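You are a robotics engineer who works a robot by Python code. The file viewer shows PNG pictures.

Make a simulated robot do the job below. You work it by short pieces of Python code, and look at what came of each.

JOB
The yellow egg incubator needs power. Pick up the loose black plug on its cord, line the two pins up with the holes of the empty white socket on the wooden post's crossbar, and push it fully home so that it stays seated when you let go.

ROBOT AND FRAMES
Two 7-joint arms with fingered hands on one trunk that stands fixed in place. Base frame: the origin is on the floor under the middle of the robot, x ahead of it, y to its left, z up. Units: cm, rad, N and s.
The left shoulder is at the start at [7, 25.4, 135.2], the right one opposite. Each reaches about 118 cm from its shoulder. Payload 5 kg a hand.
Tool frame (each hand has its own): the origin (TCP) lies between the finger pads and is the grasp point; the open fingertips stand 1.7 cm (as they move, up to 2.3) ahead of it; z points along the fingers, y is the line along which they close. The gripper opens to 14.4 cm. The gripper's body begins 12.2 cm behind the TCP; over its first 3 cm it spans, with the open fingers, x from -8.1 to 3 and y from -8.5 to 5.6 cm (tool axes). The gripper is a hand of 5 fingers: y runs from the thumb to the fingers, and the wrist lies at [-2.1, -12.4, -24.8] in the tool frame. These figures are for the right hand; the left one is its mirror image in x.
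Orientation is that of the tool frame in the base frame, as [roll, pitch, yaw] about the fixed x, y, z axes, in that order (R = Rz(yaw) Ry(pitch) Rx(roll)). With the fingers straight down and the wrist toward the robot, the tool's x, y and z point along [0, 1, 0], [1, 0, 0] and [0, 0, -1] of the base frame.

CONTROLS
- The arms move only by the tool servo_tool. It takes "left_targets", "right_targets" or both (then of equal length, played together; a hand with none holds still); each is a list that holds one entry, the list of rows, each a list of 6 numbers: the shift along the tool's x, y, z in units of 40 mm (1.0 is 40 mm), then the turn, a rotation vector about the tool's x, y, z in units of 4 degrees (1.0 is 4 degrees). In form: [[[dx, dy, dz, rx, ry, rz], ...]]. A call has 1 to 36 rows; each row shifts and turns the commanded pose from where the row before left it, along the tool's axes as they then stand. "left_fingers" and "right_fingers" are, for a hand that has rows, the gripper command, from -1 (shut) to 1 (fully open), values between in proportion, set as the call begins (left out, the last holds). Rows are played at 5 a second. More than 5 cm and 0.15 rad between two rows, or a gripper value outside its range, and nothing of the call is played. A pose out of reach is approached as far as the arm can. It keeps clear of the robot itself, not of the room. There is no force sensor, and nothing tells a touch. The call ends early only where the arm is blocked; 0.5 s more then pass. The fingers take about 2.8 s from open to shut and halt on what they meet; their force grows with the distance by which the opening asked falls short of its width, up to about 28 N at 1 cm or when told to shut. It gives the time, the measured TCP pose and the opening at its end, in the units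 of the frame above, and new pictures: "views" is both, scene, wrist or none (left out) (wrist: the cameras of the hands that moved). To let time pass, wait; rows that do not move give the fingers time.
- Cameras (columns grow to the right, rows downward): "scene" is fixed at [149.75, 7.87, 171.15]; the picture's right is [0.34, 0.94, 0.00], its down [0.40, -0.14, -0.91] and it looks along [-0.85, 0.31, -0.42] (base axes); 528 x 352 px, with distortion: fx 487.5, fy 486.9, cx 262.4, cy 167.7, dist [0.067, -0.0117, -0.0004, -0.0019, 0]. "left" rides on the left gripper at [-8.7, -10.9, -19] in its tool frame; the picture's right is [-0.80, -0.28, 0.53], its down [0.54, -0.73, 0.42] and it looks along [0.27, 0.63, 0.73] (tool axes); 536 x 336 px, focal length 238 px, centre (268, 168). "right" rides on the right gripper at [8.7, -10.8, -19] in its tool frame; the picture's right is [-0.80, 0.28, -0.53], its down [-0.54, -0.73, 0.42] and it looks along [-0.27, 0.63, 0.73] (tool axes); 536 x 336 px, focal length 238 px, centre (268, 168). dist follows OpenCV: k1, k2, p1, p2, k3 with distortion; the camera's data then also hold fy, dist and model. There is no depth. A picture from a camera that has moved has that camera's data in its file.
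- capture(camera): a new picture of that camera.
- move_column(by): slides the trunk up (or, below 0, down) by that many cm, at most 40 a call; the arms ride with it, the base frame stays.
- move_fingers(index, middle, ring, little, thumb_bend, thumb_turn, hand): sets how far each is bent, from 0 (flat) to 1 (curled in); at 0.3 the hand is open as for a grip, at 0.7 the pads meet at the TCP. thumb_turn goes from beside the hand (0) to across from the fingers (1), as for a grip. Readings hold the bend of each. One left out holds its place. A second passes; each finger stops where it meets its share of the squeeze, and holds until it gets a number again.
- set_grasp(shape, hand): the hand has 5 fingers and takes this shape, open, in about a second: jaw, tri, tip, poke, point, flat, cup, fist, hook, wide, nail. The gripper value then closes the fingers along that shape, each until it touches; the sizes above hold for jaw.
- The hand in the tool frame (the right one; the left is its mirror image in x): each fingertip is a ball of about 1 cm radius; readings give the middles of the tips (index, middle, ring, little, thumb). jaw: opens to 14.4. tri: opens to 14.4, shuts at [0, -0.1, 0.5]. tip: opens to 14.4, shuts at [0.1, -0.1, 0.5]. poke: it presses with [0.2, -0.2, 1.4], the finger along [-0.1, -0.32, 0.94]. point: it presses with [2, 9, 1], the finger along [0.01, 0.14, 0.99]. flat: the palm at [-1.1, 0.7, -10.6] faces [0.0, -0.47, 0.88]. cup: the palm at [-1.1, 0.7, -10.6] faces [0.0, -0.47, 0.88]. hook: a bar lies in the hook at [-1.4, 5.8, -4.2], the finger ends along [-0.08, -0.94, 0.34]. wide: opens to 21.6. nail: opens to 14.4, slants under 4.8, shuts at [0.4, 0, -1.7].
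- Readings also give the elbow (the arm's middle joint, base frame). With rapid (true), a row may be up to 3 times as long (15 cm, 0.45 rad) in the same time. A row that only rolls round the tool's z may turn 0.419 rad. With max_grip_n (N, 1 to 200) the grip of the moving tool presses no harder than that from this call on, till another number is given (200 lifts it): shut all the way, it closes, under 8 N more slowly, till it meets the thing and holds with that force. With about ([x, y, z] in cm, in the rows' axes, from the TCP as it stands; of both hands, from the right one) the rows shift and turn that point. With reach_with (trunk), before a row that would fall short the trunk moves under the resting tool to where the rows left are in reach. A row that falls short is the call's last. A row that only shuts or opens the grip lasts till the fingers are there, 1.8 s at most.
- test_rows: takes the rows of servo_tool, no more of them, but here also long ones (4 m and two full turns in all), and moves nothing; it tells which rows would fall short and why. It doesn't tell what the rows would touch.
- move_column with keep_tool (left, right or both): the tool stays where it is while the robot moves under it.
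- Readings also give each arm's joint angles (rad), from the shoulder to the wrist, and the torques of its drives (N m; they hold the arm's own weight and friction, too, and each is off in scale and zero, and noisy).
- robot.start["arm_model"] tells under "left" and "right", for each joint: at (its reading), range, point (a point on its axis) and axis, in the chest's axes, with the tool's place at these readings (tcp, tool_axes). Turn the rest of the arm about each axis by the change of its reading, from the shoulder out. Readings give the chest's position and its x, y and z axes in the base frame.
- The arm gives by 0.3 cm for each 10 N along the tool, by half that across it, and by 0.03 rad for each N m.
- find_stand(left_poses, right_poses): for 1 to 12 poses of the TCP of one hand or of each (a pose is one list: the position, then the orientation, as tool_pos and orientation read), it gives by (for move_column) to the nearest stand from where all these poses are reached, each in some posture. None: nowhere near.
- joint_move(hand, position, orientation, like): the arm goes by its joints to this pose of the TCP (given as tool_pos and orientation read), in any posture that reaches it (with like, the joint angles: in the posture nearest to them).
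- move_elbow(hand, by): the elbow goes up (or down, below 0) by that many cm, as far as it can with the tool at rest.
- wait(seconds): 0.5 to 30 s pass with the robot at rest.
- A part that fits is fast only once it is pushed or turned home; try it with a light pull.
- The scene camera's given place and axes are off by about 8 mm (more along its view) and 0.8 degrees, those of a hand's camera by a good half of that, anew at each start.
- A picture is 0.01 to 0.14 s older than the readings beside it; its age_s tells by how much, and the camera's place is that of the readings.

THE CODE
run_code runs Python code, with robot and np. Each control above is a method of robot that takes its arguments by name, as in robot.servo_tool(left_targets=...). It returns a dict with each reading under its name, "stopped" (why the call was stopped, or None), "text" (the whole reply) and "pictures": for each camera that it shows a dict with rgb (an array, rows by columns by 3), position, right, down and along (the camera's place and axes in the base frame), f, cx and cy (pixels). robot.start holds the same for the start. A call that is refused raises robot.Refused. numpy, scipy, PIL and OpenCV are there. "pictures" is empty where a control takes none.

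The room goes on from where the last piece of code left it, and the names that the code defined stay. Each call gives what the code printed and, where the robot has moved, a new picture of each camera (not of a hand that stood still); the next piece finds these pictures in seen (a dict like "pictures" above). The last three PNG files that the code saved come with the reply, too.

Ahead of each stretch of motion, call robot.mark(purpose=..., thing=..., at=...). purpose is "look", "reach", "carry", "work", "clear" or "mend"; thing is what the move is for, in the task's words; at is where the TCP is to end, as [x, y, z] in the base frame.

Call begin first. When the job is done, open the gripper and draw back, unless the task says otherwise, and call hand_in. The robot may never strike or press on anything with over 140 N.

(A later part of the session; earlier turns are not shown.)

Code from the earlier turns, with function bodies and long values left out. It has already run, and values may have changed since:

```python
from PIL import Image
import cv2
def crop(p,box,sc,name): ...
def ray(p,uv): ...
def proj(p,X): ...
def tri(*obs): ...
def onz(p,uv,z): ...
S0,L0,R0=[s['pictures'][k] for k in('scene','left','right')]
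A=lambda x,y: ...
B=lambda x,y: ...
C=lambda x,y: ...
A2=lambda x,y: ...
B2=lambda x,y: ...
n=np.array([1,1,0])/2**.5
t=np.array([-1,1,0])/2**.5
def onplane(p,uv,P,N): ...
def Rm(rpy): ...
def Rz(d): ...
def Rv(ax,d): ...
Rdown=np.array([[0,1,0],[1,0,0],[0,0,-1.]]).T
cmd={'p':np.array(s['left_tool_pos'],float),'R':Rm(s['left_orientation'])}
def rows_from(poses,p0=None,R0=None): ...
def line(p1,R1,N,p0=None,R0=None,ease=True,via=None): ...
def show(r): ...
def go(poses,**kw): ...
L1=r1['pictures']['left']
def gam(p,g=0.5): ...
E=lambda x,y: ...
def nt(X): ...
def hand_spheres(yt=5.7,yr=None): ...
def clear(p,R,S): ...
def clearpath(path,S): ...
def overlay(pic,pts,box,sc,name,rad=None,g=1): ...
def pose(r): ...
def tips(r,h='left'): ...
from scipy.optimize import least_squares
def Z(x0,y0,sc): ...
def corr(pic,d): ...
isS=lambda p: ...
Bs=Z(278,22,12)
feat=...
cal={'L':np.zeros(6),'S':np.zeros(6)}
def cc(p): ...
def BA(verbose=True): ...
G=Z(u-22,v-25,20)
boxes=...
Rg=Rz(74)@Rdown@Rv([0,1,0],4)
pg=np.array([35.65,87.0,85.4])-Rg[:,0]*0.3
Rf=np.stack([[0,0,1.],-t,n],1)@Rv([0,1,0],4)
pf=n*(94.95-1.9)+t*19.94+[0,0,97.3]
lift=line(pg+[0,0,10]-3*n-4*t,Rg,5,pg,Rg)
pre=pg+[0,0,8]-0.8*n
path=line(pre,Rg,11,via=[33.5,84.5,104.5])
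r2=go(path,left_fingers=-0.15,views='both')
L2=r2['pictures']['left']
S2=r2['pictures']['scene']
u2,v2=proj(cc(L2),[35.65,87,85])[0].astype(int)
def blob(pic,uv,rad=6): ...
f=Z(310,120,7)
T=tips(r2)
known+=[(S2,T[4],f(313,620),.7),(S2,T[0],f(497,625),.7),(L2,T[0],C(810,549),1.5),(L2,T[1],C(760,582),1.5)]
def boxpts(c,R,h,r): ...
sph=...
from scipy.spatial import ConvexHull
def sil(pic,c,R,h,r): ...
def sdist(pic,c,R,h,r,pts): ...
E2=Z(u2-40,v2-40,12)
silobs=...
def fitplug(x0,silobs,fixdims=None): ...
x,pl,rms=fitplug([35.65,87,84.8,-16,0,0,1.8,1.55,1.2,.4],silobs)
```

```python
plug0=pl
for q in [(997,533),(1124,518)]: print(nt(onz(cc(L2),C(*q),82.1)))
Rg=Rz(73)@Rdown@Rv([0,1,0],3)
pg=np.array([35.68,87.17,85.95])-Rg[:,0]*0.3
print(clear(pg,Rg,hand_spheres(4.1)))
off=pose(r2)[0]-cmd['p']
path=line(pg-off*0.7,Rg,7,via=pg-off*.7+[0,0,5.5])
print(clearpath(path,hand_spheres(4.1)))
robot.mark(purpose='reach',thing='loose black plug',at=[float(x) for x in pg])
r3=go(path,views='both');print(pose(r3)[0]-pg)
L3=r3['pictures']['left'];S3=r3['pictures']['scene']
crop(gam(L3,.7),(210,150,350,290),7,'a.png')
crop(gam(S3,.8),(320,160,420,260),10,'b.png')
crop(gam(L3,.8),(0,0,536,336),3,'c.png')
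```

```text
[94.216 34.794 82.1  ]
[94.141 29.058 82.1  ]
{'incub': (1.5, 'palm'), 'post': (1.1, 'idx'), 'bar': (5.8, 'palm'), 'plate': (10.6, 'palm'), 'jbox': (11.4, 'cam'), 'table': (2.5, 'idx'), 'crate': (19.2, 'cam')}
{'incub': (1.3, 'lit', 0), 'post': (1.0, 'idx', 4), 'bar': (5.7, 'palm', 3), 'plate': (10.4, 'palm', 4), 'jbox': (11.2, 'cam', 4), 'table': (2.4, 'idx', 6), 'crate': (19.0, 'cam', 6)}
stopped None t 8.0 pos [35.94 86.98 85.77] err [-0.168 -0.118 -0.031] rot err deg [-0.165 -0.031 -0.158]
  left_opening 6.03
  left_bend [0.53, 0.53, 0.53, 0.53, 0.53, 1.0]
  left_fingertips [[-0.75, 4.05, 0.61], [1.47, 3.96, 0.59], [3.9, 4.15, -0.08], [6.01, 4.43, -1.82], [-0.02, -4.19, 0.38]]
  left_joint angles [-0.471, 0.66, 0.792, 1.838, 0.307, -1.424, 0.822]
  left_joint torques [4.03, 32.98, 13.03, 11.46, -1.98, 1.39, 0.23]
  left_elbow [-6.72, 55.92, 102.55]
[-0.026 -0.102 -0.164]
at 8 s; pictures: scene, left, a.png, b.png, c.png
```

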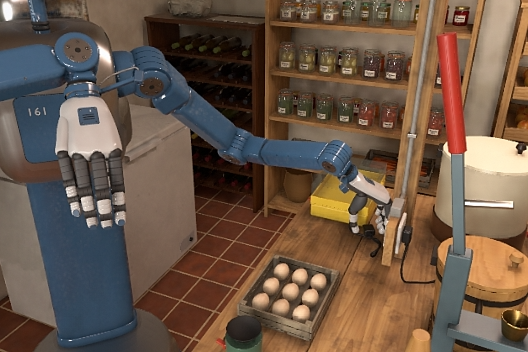

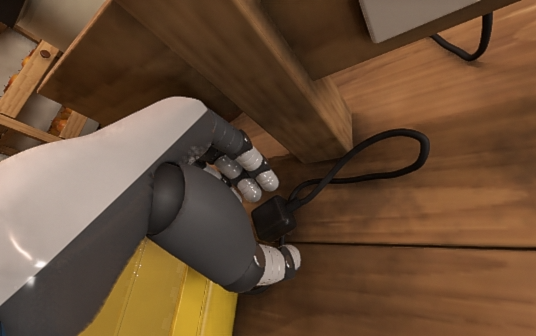

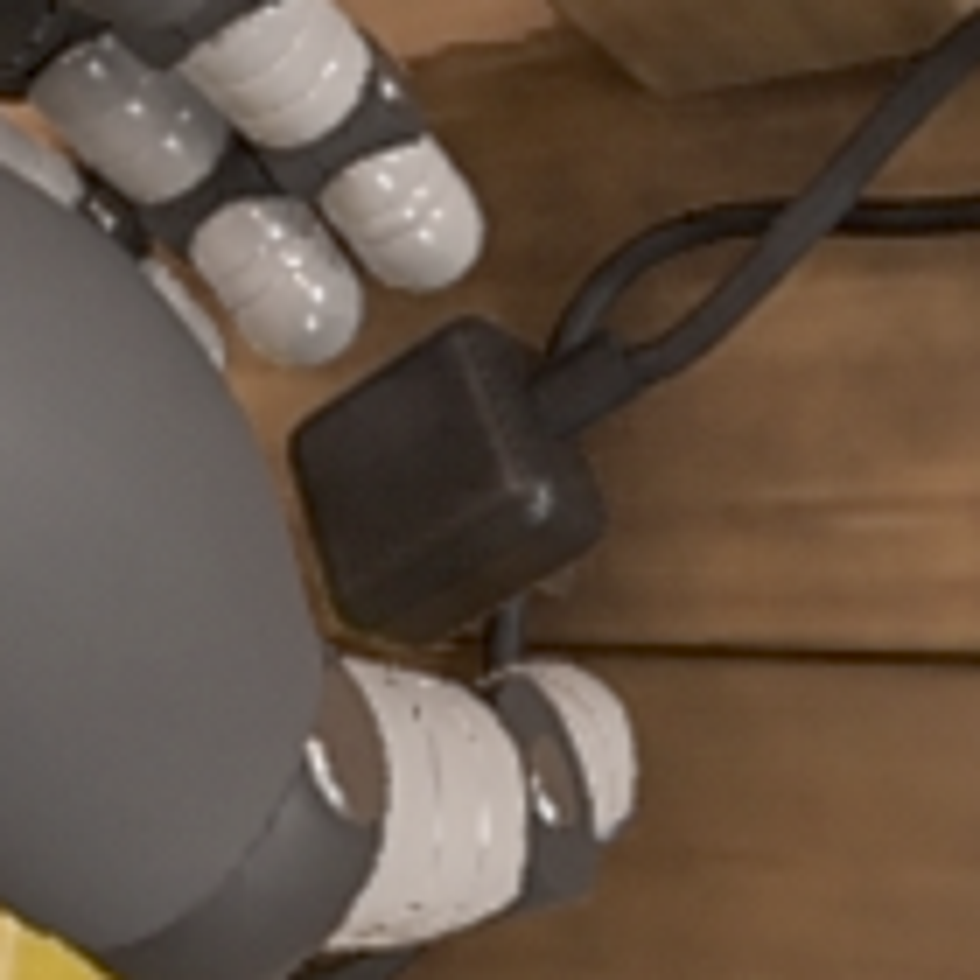

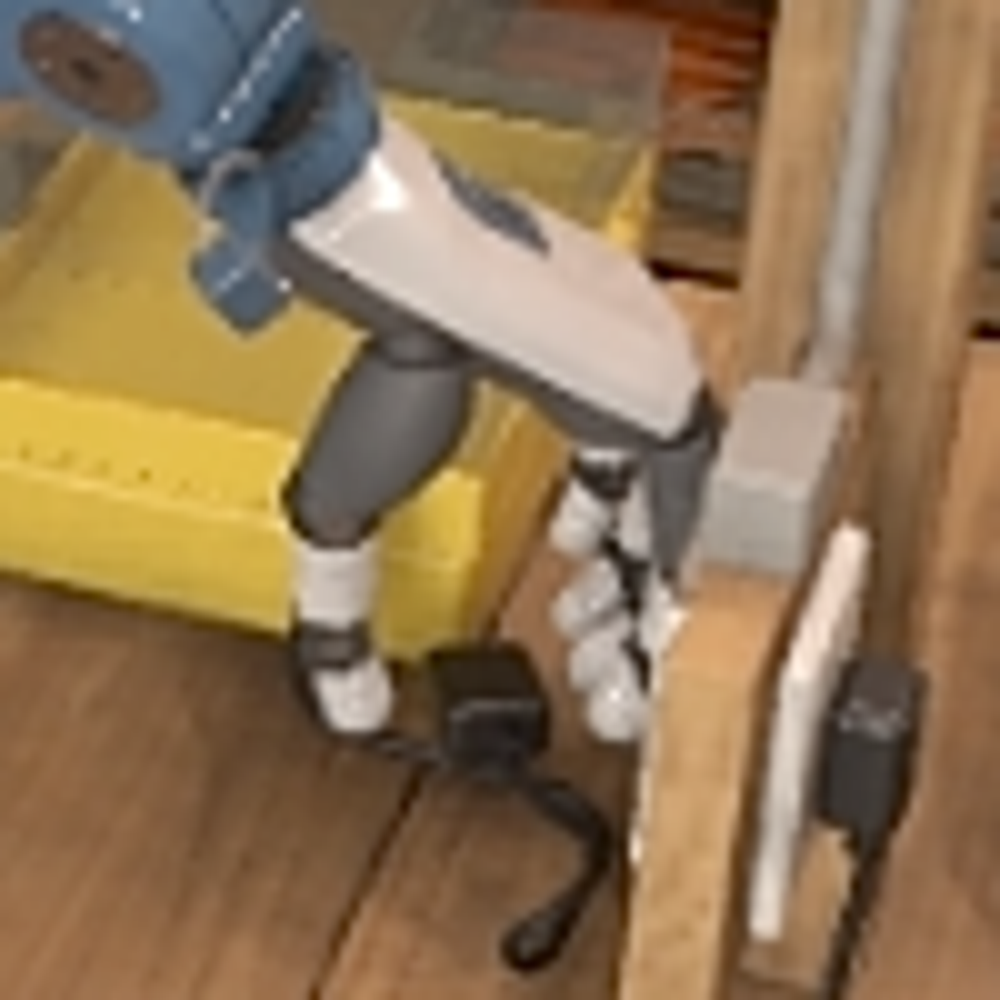

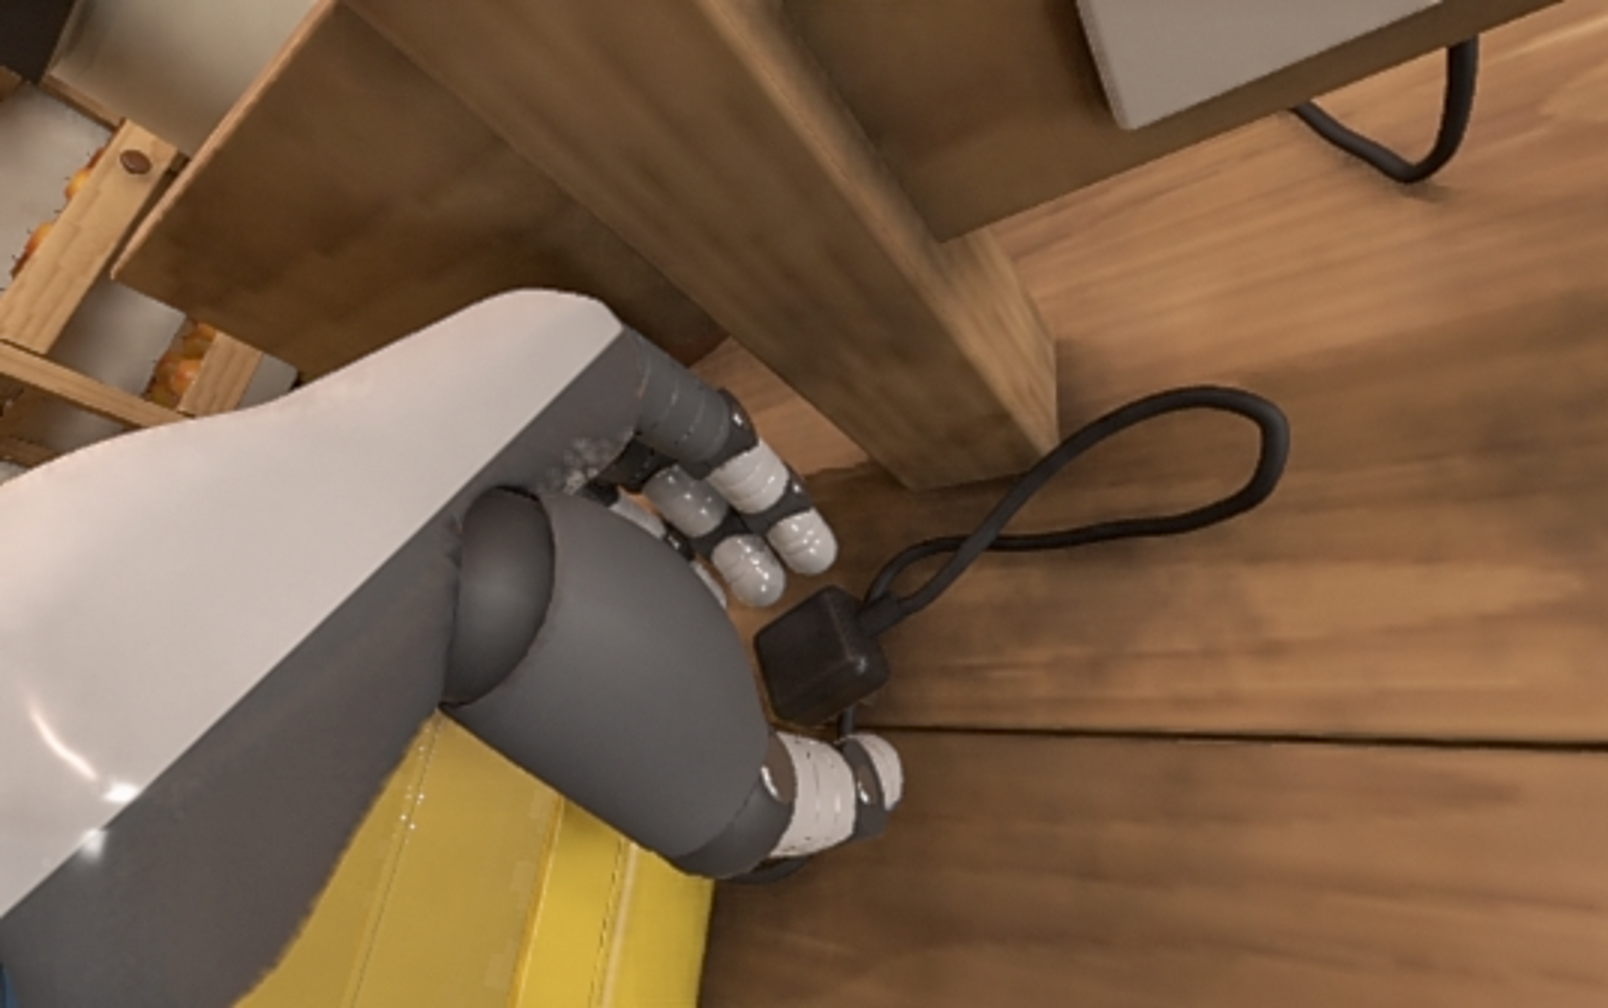

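```python
feat['pl_bl'].append((L3,C(1128,129),.8))
feat['postR']=[(L1,C(935,455),2),(L2,C(1124,518),1),(L3,C(1058,453),1)]
feat['postL']=[(L1,C(880,503),2),(L2,C(997,533),1),(L3,C(915,491),1)]
feat['inc']=feat['inc'][:2]
f=Z(320,160,10);T=tips(r3)
known+=[(S3,T[4],f(358,703),.7),(S3,T[0],f(614,712),.7)]
PP=BA(False);print(cal,{k:nt(PP[k]) for k in('hR','hL','pl_bl','postR','postL')})
F3=Z(210,150,7)
silobs.append((L3,[F3(*q) for q in [(320,412),(380,368),(440,326),(470,316),(510,338),(598,480),(607,520),(575,558),(500,603),(450,630),(405,643),(365,632),(325,575),(300,500),(288,450)]]))
x,pl,rms=fitplug(x,silobs);print(x,rms);plug0=pl
p,R=pose(r3);print('plug in tool',R.T@(pl[0]-p),'\n',R.T@pl[1])
def pinpts(c,R,h,L=1.9,dx=0):
    return [c+R@np.array([dx,sy*.95,-h[2]-l]) for sy in(-1,1) for l in(0,L/2,L)]
def drawplug(pic,c,R,h,r,box,sc,name,extra=[],g=.6,pins=True):
    im=cv2.resize(gam(pic,g)[box[1]:box[3],box[0]:box[2]],None,fx=sc,fy=sc,interpolation=cv2.INTER_CUBIC)
    tf=lambda uv:((np.array(uv)-box[:2]+.5)*sc).astype(np.int32)
    q=cc(pic);cv2.polylines(im,[tf(sil(q,c,R,h,r)[0])],True,(0,255,0),1)
    if pins:
        for X in pinpts(c,R,h): cv2.circle(im,tuple(int(z) for z in tf(proj(q,X)[0])),int(.2*q['f']/((X-q['position'])@q['along'])*sc),(0,255,255),1)
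    for X in extra: cv2.circle(im,tuple(int(z) for z in tf(proj(q,X)[0])),3,(255,0,0),-1)
    Image.fromarray(im).save(name)
drawplug(L3,*pl,(240,180,315,255),13,'a.png',tips(r3))
drawplug(S3,*pl,(350,215,390,250),24,'b.png',tips(r3))
crop(gam(L3,.6),(265,210,310,250),22,'c.png')
```

```text
{'L': array([-0.193,  0.109, -0.522, -0.159,  0.11 ,  0.117]), 'S': array([-0.105,  0.326,  0.219, -0.209,  0.614,  0.236])} {'hR': array([94.931, 18.909, 97.685]), 'hL': array([95.015, 20.841, 97.609]), 'pl_bl': array([94.788, 23.956, 93.948]), 'postR': array([93.313, 28.46 , 84.286]), 'postL': array([94.127, 34.626, 82.249])}
[ 35.702  87.2    85.076 -17.057   1.37   -0.204   1.903   1.691   1.163   0.478] 0.8050863508263123
plug in tool [0.256 0.142 0.707] 
 [[-0.999  0.003  0.054]
 [ 0.002  1.    -0.027]
 [-0.055 -0.026 -0.998]]
at 8 s; pictures: a.png, b.png, c.png
```

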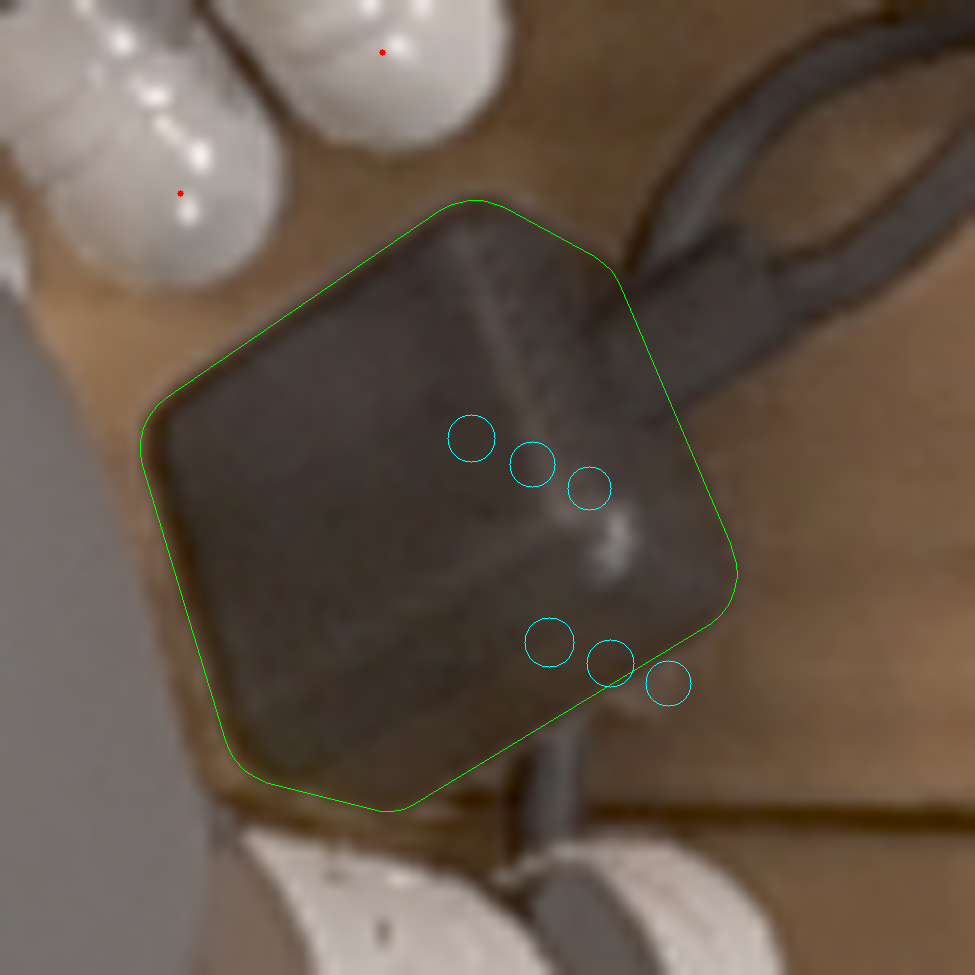

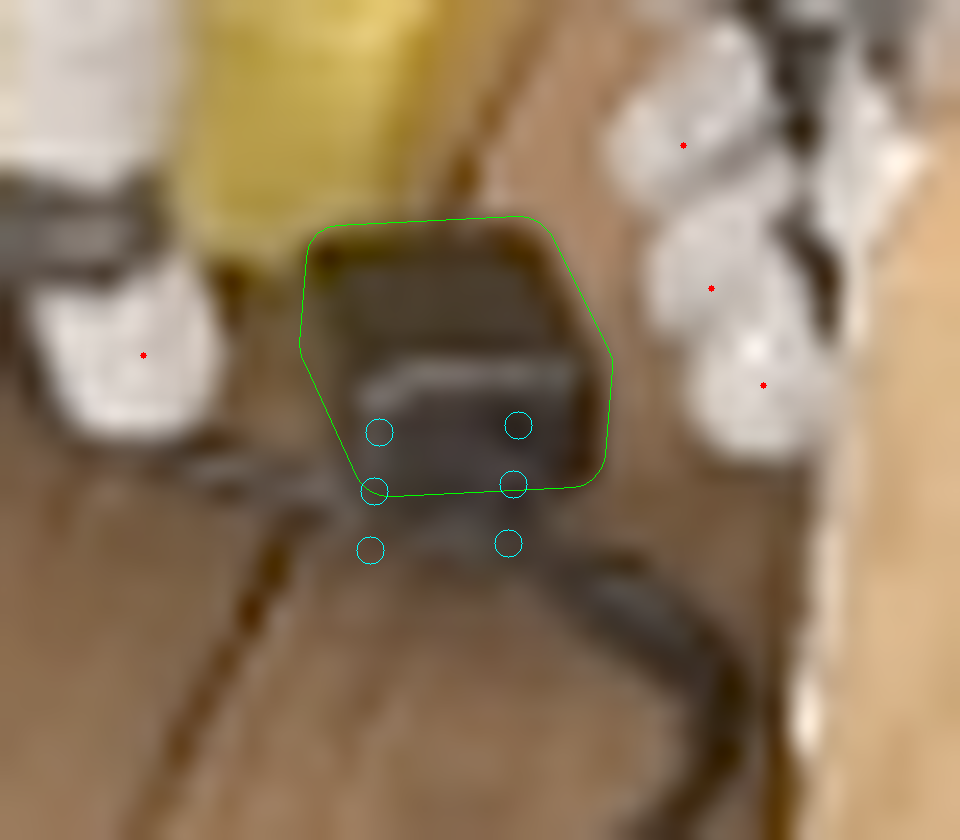

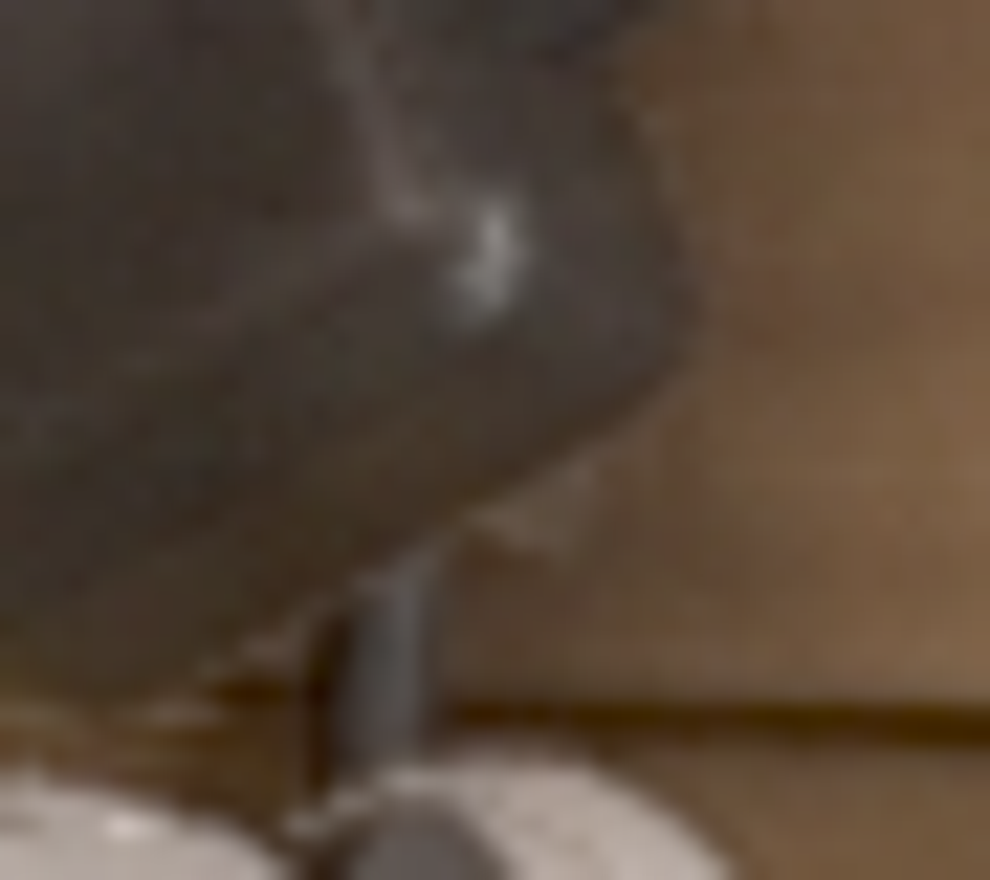

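```python
robot.mark(purpose='reach',thing='loose black plug',at=[float(x) for x in pg])
r=go([(cmd['p']+cmd['R']@np.array([-0.05,0.18,-0.15]),cmd['R'])])
r4=robot.move_fingers(index=0.7,middle=0.7,thumb_bend=0.7,hand='left');show(r4)
L4=robot.capture(camera='left')['pictures']['left'];S4=robot.capture(camera='scene')['pictures']['scene']
drawplug(L4,*pl,(235,175,320,260),12,'a.png',tips(r4))
drawplug(S4,*pl,(350,215,390,250),24,'b.png',tips(r4))
```

```text
stopped None t 8.7 pos [36.18 87.11 86.14] err [-0.036 -0.143  0.192] rot err deg [-0.055 -0.065 -0.164]
  left_opening 6.03
  left_bend [0.53, 0.53, 0.53, 0.53, 0.53, 1.0]
  left_fingertips [[-0.75, 4.05, 0.61], [1.47, 3.96, 0.59], [3.9, 4.15, -0.08], [6.01, 4.43, -1.82], [-0.02, -4.19, 0.38]]
  left_joint angles [-0.466, 0.665, 0.792, 1.834, 0.307, -1.424, 0.822]
  left_joint torques [3.34, 32.38, 12.97, 11.62, -1.76, 1.2, 0.09]
  left_elbow [-6.69, 56.5, 102.68]
stopped None t 9.9 pos [36.23 87.23 86.42] err [ 0.014 -0.023  0.472] rot err deg [ 0.048 -0.156 -0.055]
  left_opening 3.77
  left_bend [0.52, 0.53, 0.53, 0.53, 0.7, 1.0]
  left_fingertips [[-1.02, 3.52, 1.04], [1.7, 3.4, 1.35], [3.9, 4.15, -0.08], [6.01, 4.43, -1.82], [-0.18, -1.53, 0.62]]
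  left_joint angles [-0.466, 0.667, 0.792, 1.838, 0.307, -1.428, 0.822]
  left_joint torques [3.72, 30.66, 11.1, 8.8, -1.7, 0.95, 0.15]
  left_elbow [-6.37, 56.48, 102.77]
at 10 s; pictures: scene, left, a.png, b.png
```

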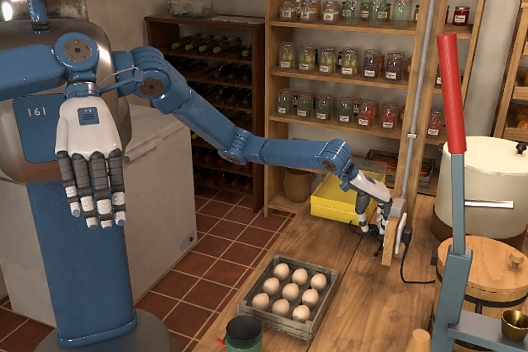

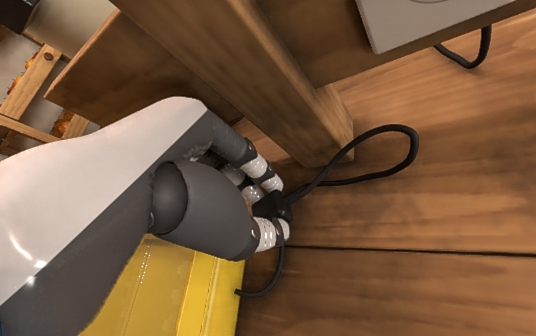

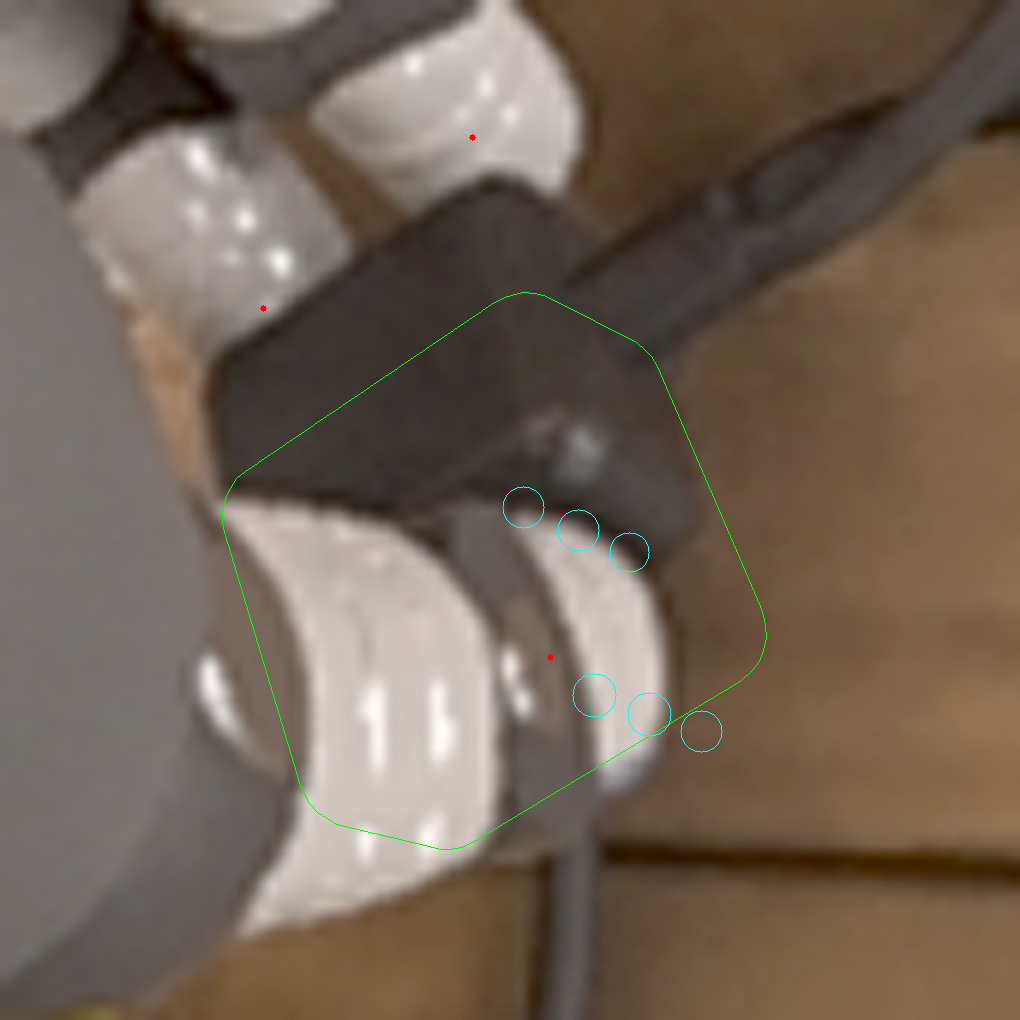

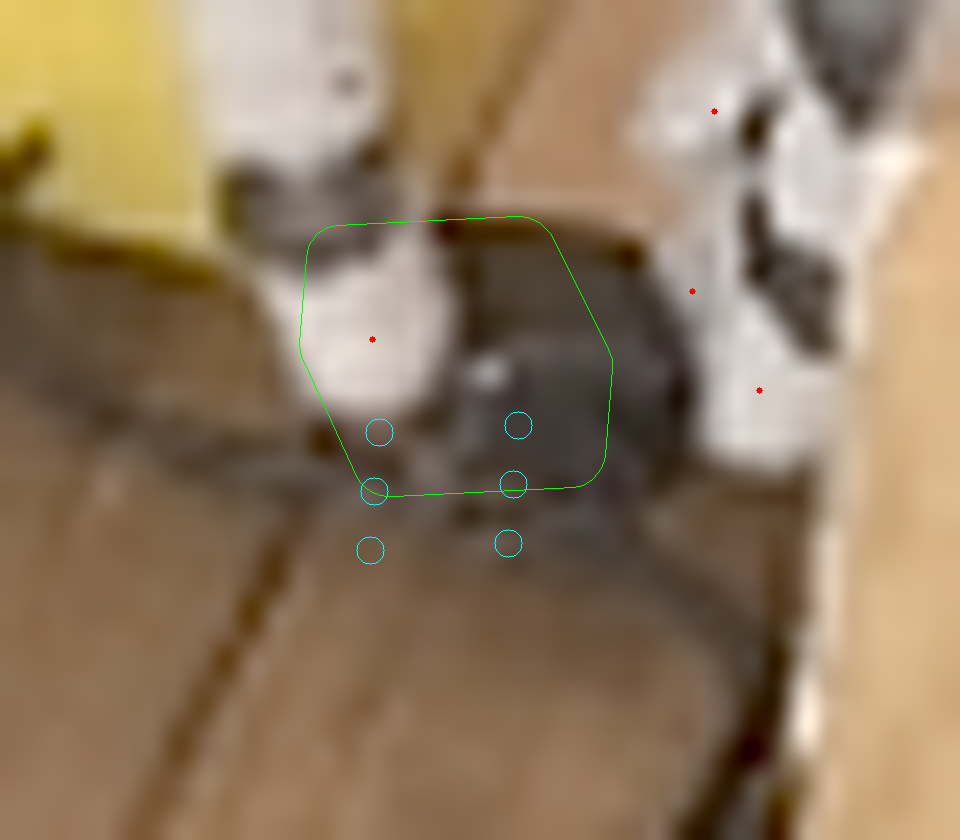

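```python
print(r4['text'])
F4=Z(235,175,12);G4=Z(350,215,24)
dims=pl[2].copy();rad=pl[3]
def fitpose(x0,obs,prior=None):
    def un(x): return x[:3],Rz(x[3])@Rv([1,0,0],x[4]+1e-9)@Rv([0,1,0],x[5]+1e-9)
    def res(x):
        c,R=un(x);o=[sdist(cc(p),c,R,dims,rad,pts)/(.6 if isS(p) else .4) for p,pts in obs]
        if prior:o.append(prior(c,R))
        return np.concatenate(o)
    so=least_squares(res,x0,x_scale=[.1,.1,.1,1,1,1]);return so.x,un(so.x),np.sqrt(np.mean(so.fun**2))
obs=[(L4,[F4(*q) for q in [(225,355),(300,300),(400,228),(460,185),(497,174),(540,192),(600,230),(665,380),(690,470),(695,530),(668,565),(207,400),(212,450)]]),
(S4,[G4(*q) for q in [(480,222),(560,228),(640,245),(675,300),(700,380),(690,450),(660,495)]])]
x4,(c4,R4),rms=fitpose([36,88.2,85.1,-17,0,0],obs);print(x4,rms)
p,R=pose(r4);print('plug in tool',R.T@(c4-p),'\n',R.T@R4)
print('tips in plug',[R4.T@(q-c4) for q in tips(r4)])
drawplug(L4,c4,R4,dims,rad,(235,175,320,260),12,'a.png',tips(r4))
drawplug(S4,c4,R4,dims,rad,(350,215,390,250),24,'b.png',tips(r4))
crop(gam(S4,.8),(330,185,400,255),14,'c.png')
```

```text
time_s: 9.9
left_tool_pos: [36.23, 87.23, 86.42]
left_orientation: [3.14, -0.05, 2.844]
left_opening: 3.77
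left_shape: fingers
left_bend: [0.52, 0.53, 0.53, 0.53, 0.7, 1.0]
left_fingertips: [[-1.02, 3.52, 1.04], [1.7, 3.4, 1.35], [3.9, 4.15, -0.08], [6.01, 4.43, -1.82], [-0.18, -1.53, 0.62]]
left_joint angles: [-0.466, 0.667, 0.792, 1.838, 0.307, -1.428, 0.822]
left_joint torques: [3.72, 30.66, 11.1, 8.8, -1.7, 0.95, 0.15]
left_elbow: [-6.37, 56.48, 102.77]
right_tool_pos: [59.44, 9.64, 123.79]
right_orientation: [-3.14, 0.002, 1.571]
right_opening: 14.39
right_shape: jaw
right_bend: [0.3, 0.3, 0.3, 0.3, 0.3, 0.97]
right_fingertips: [[0.89, 8.07, 0.5], [-1.49, 8.21, 0.54], [-3.9, 8.28, 0.04], [-6.0, 7.95, -2.57], [-0.03, -8.3, 0.34]]
right_joint angles: [1.721, 0.286, -1.398, 2.044, -1.991, 1.796, -1.475]
right_joint torques: [38.93, 0.42, 18.86, -2.54, -2.54, 0.41, -0.04]
right_elbow: [52.6, -35.42, 142.58]
trunk travel left (down, up): [-45.0, 49.0]
chest position: [0.43, 0.36, 135.29]
chest axes: [[1.0, 0.0, -0.0032], [0.0, 1.0, -0.002], [0.0032, 0.002, 1.0]]
[ 36.113  88.34   85.165 -20.069  -9.01   -4.653] 0.41753854510425004
plug in tool [0.374 1.025 1.277] 
 [[-0.991 -0.06   0.122]
 [-0.04   0.986  0.162]
 [-0.13   0.155 -0.979]]
tips in plug [array([1.313, 2.507, 0.465]), array([-1.417,  2.274,  0.474]), array([-3.441,  2.66 ,  2.264]), array([-5.316,  2.54 ,  4.27 ]), array([ 0.735, -2.588,  0.163])]
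at 10 s; pictures: a.png, b.png, c.png
```

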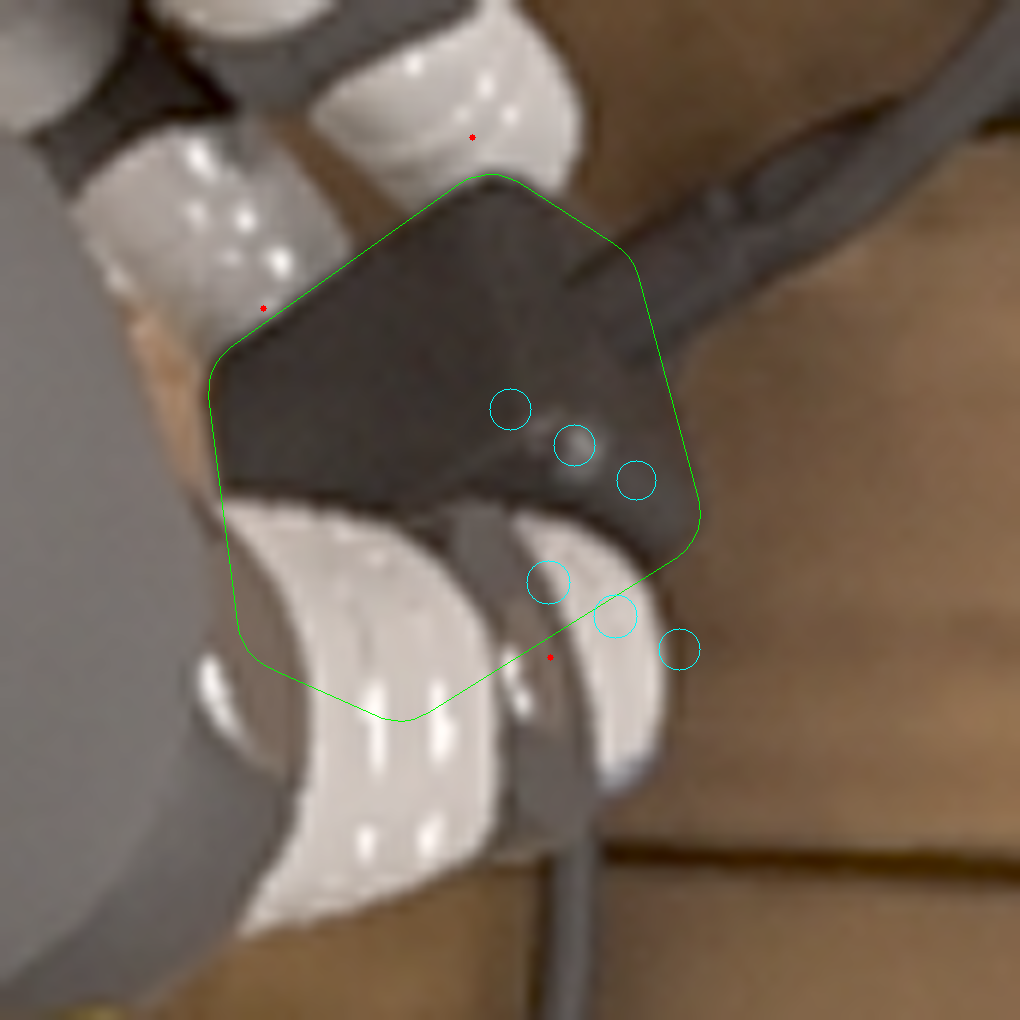

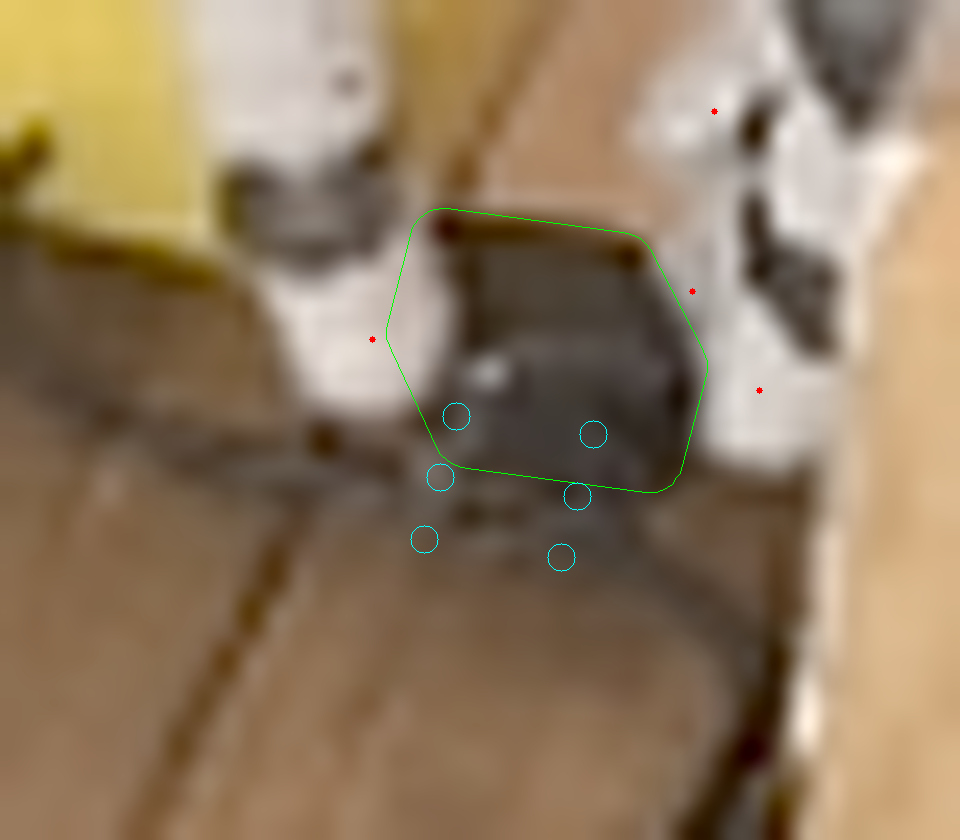

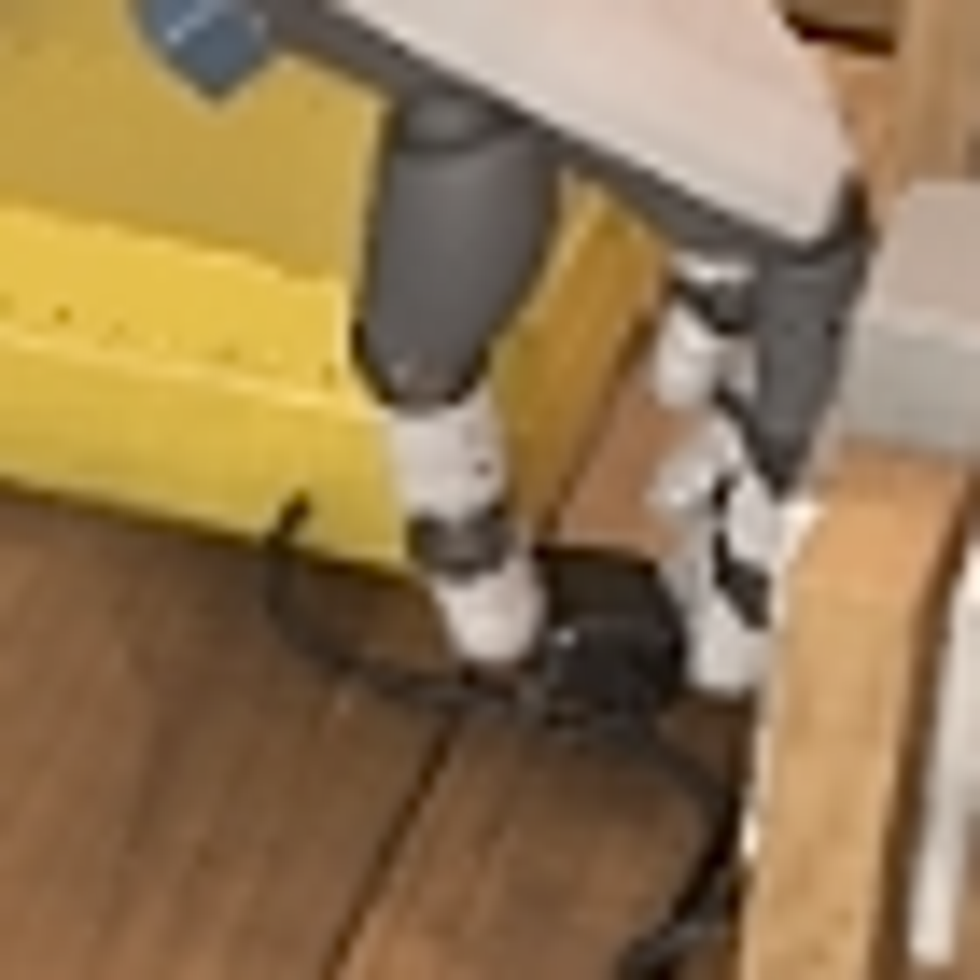

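```python
boxes['post']=([94.1,29.0,81],[101,35.0,200]);boxes['table']=([60,-80,70],[140,90,82.1])
HSg=hand_spheres(2.8,4.2)
p_l=cmd['p']+[0,0,11]-2.5*n-4*t
path=line(p_l,cmd['R'],7,via=cmd['p']+[0,0,7])
print(clearpath(path,HSg))
robot.mark(purpose='carry',thing='loose black plug',at=[float(x) for x in p_l])
r5=go(path,views='both')
L5=r5['pictures']['left'];S5=r5['pictures']['scene']
p,R=pose(r4);inh=(R.T@(c4-p),R.T@R4)
def plugw(r,inh_=None):
    p,R=pose(r);i_=inh if inh_ is None else inh_;return p+R@i_[0],R@i_[1]
drawplug(L5,*plugw(r5),dims,rad,(235,175,320,260),12,'a.png',tips(r5))
us,vs=proj(cc(S5),plugw(r5)[0])[0].astype(int);print(us,vs)
drawplug(S5,*plugw(r5),dims,rad,(us-20,vs-17,us+20,vs+23),24,'b.png',tips(r5))
crop(gam(L5,.8),(0,0,536,336),3,'c.png')
```

```text
{'incub': (1.6, 'lit', 3), 'post': (0.9, 'idx', 2), 'bar': (5.1, 'idx', 6), 'plate': (8.9, 'idx', 6), 'jbox': (9.1, 'palm', 6), 'table': (3.4, 'idx', 0), 'crate': (20.3, 'cam', 0)}
stopped None t 12.1 pos [37.09 82.25 97.13] err [-0.186 -0.407  0.182] rot err deg [ 0.016 -0.027 -0.109]
  left_opening 3.74
  left_bend [0.52, 0.52, 0.53, 0.53, 0.72, 1.0]
  left_fingertips [[-1.02, 3.67, 0.96], [1.71, 3.83, 1.4], [3.9, 4.15, -0.08], [6.01, 4.43, -1.82], [0.11, -1.45, 0.48]]
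  left_joint angles [-0.463, 0.733, 0.867, 2.044, 0.374, -1.689, 0.855]
  left_joint torques [6.02, 33.64, 13.23, 10.4, -2.01, 1.42, 0.14]
  left_elbow [-5.62, 58.61, 104.63]
363 204
at 12 s; pictures: scene, left, a.png, b.png, c.png
```

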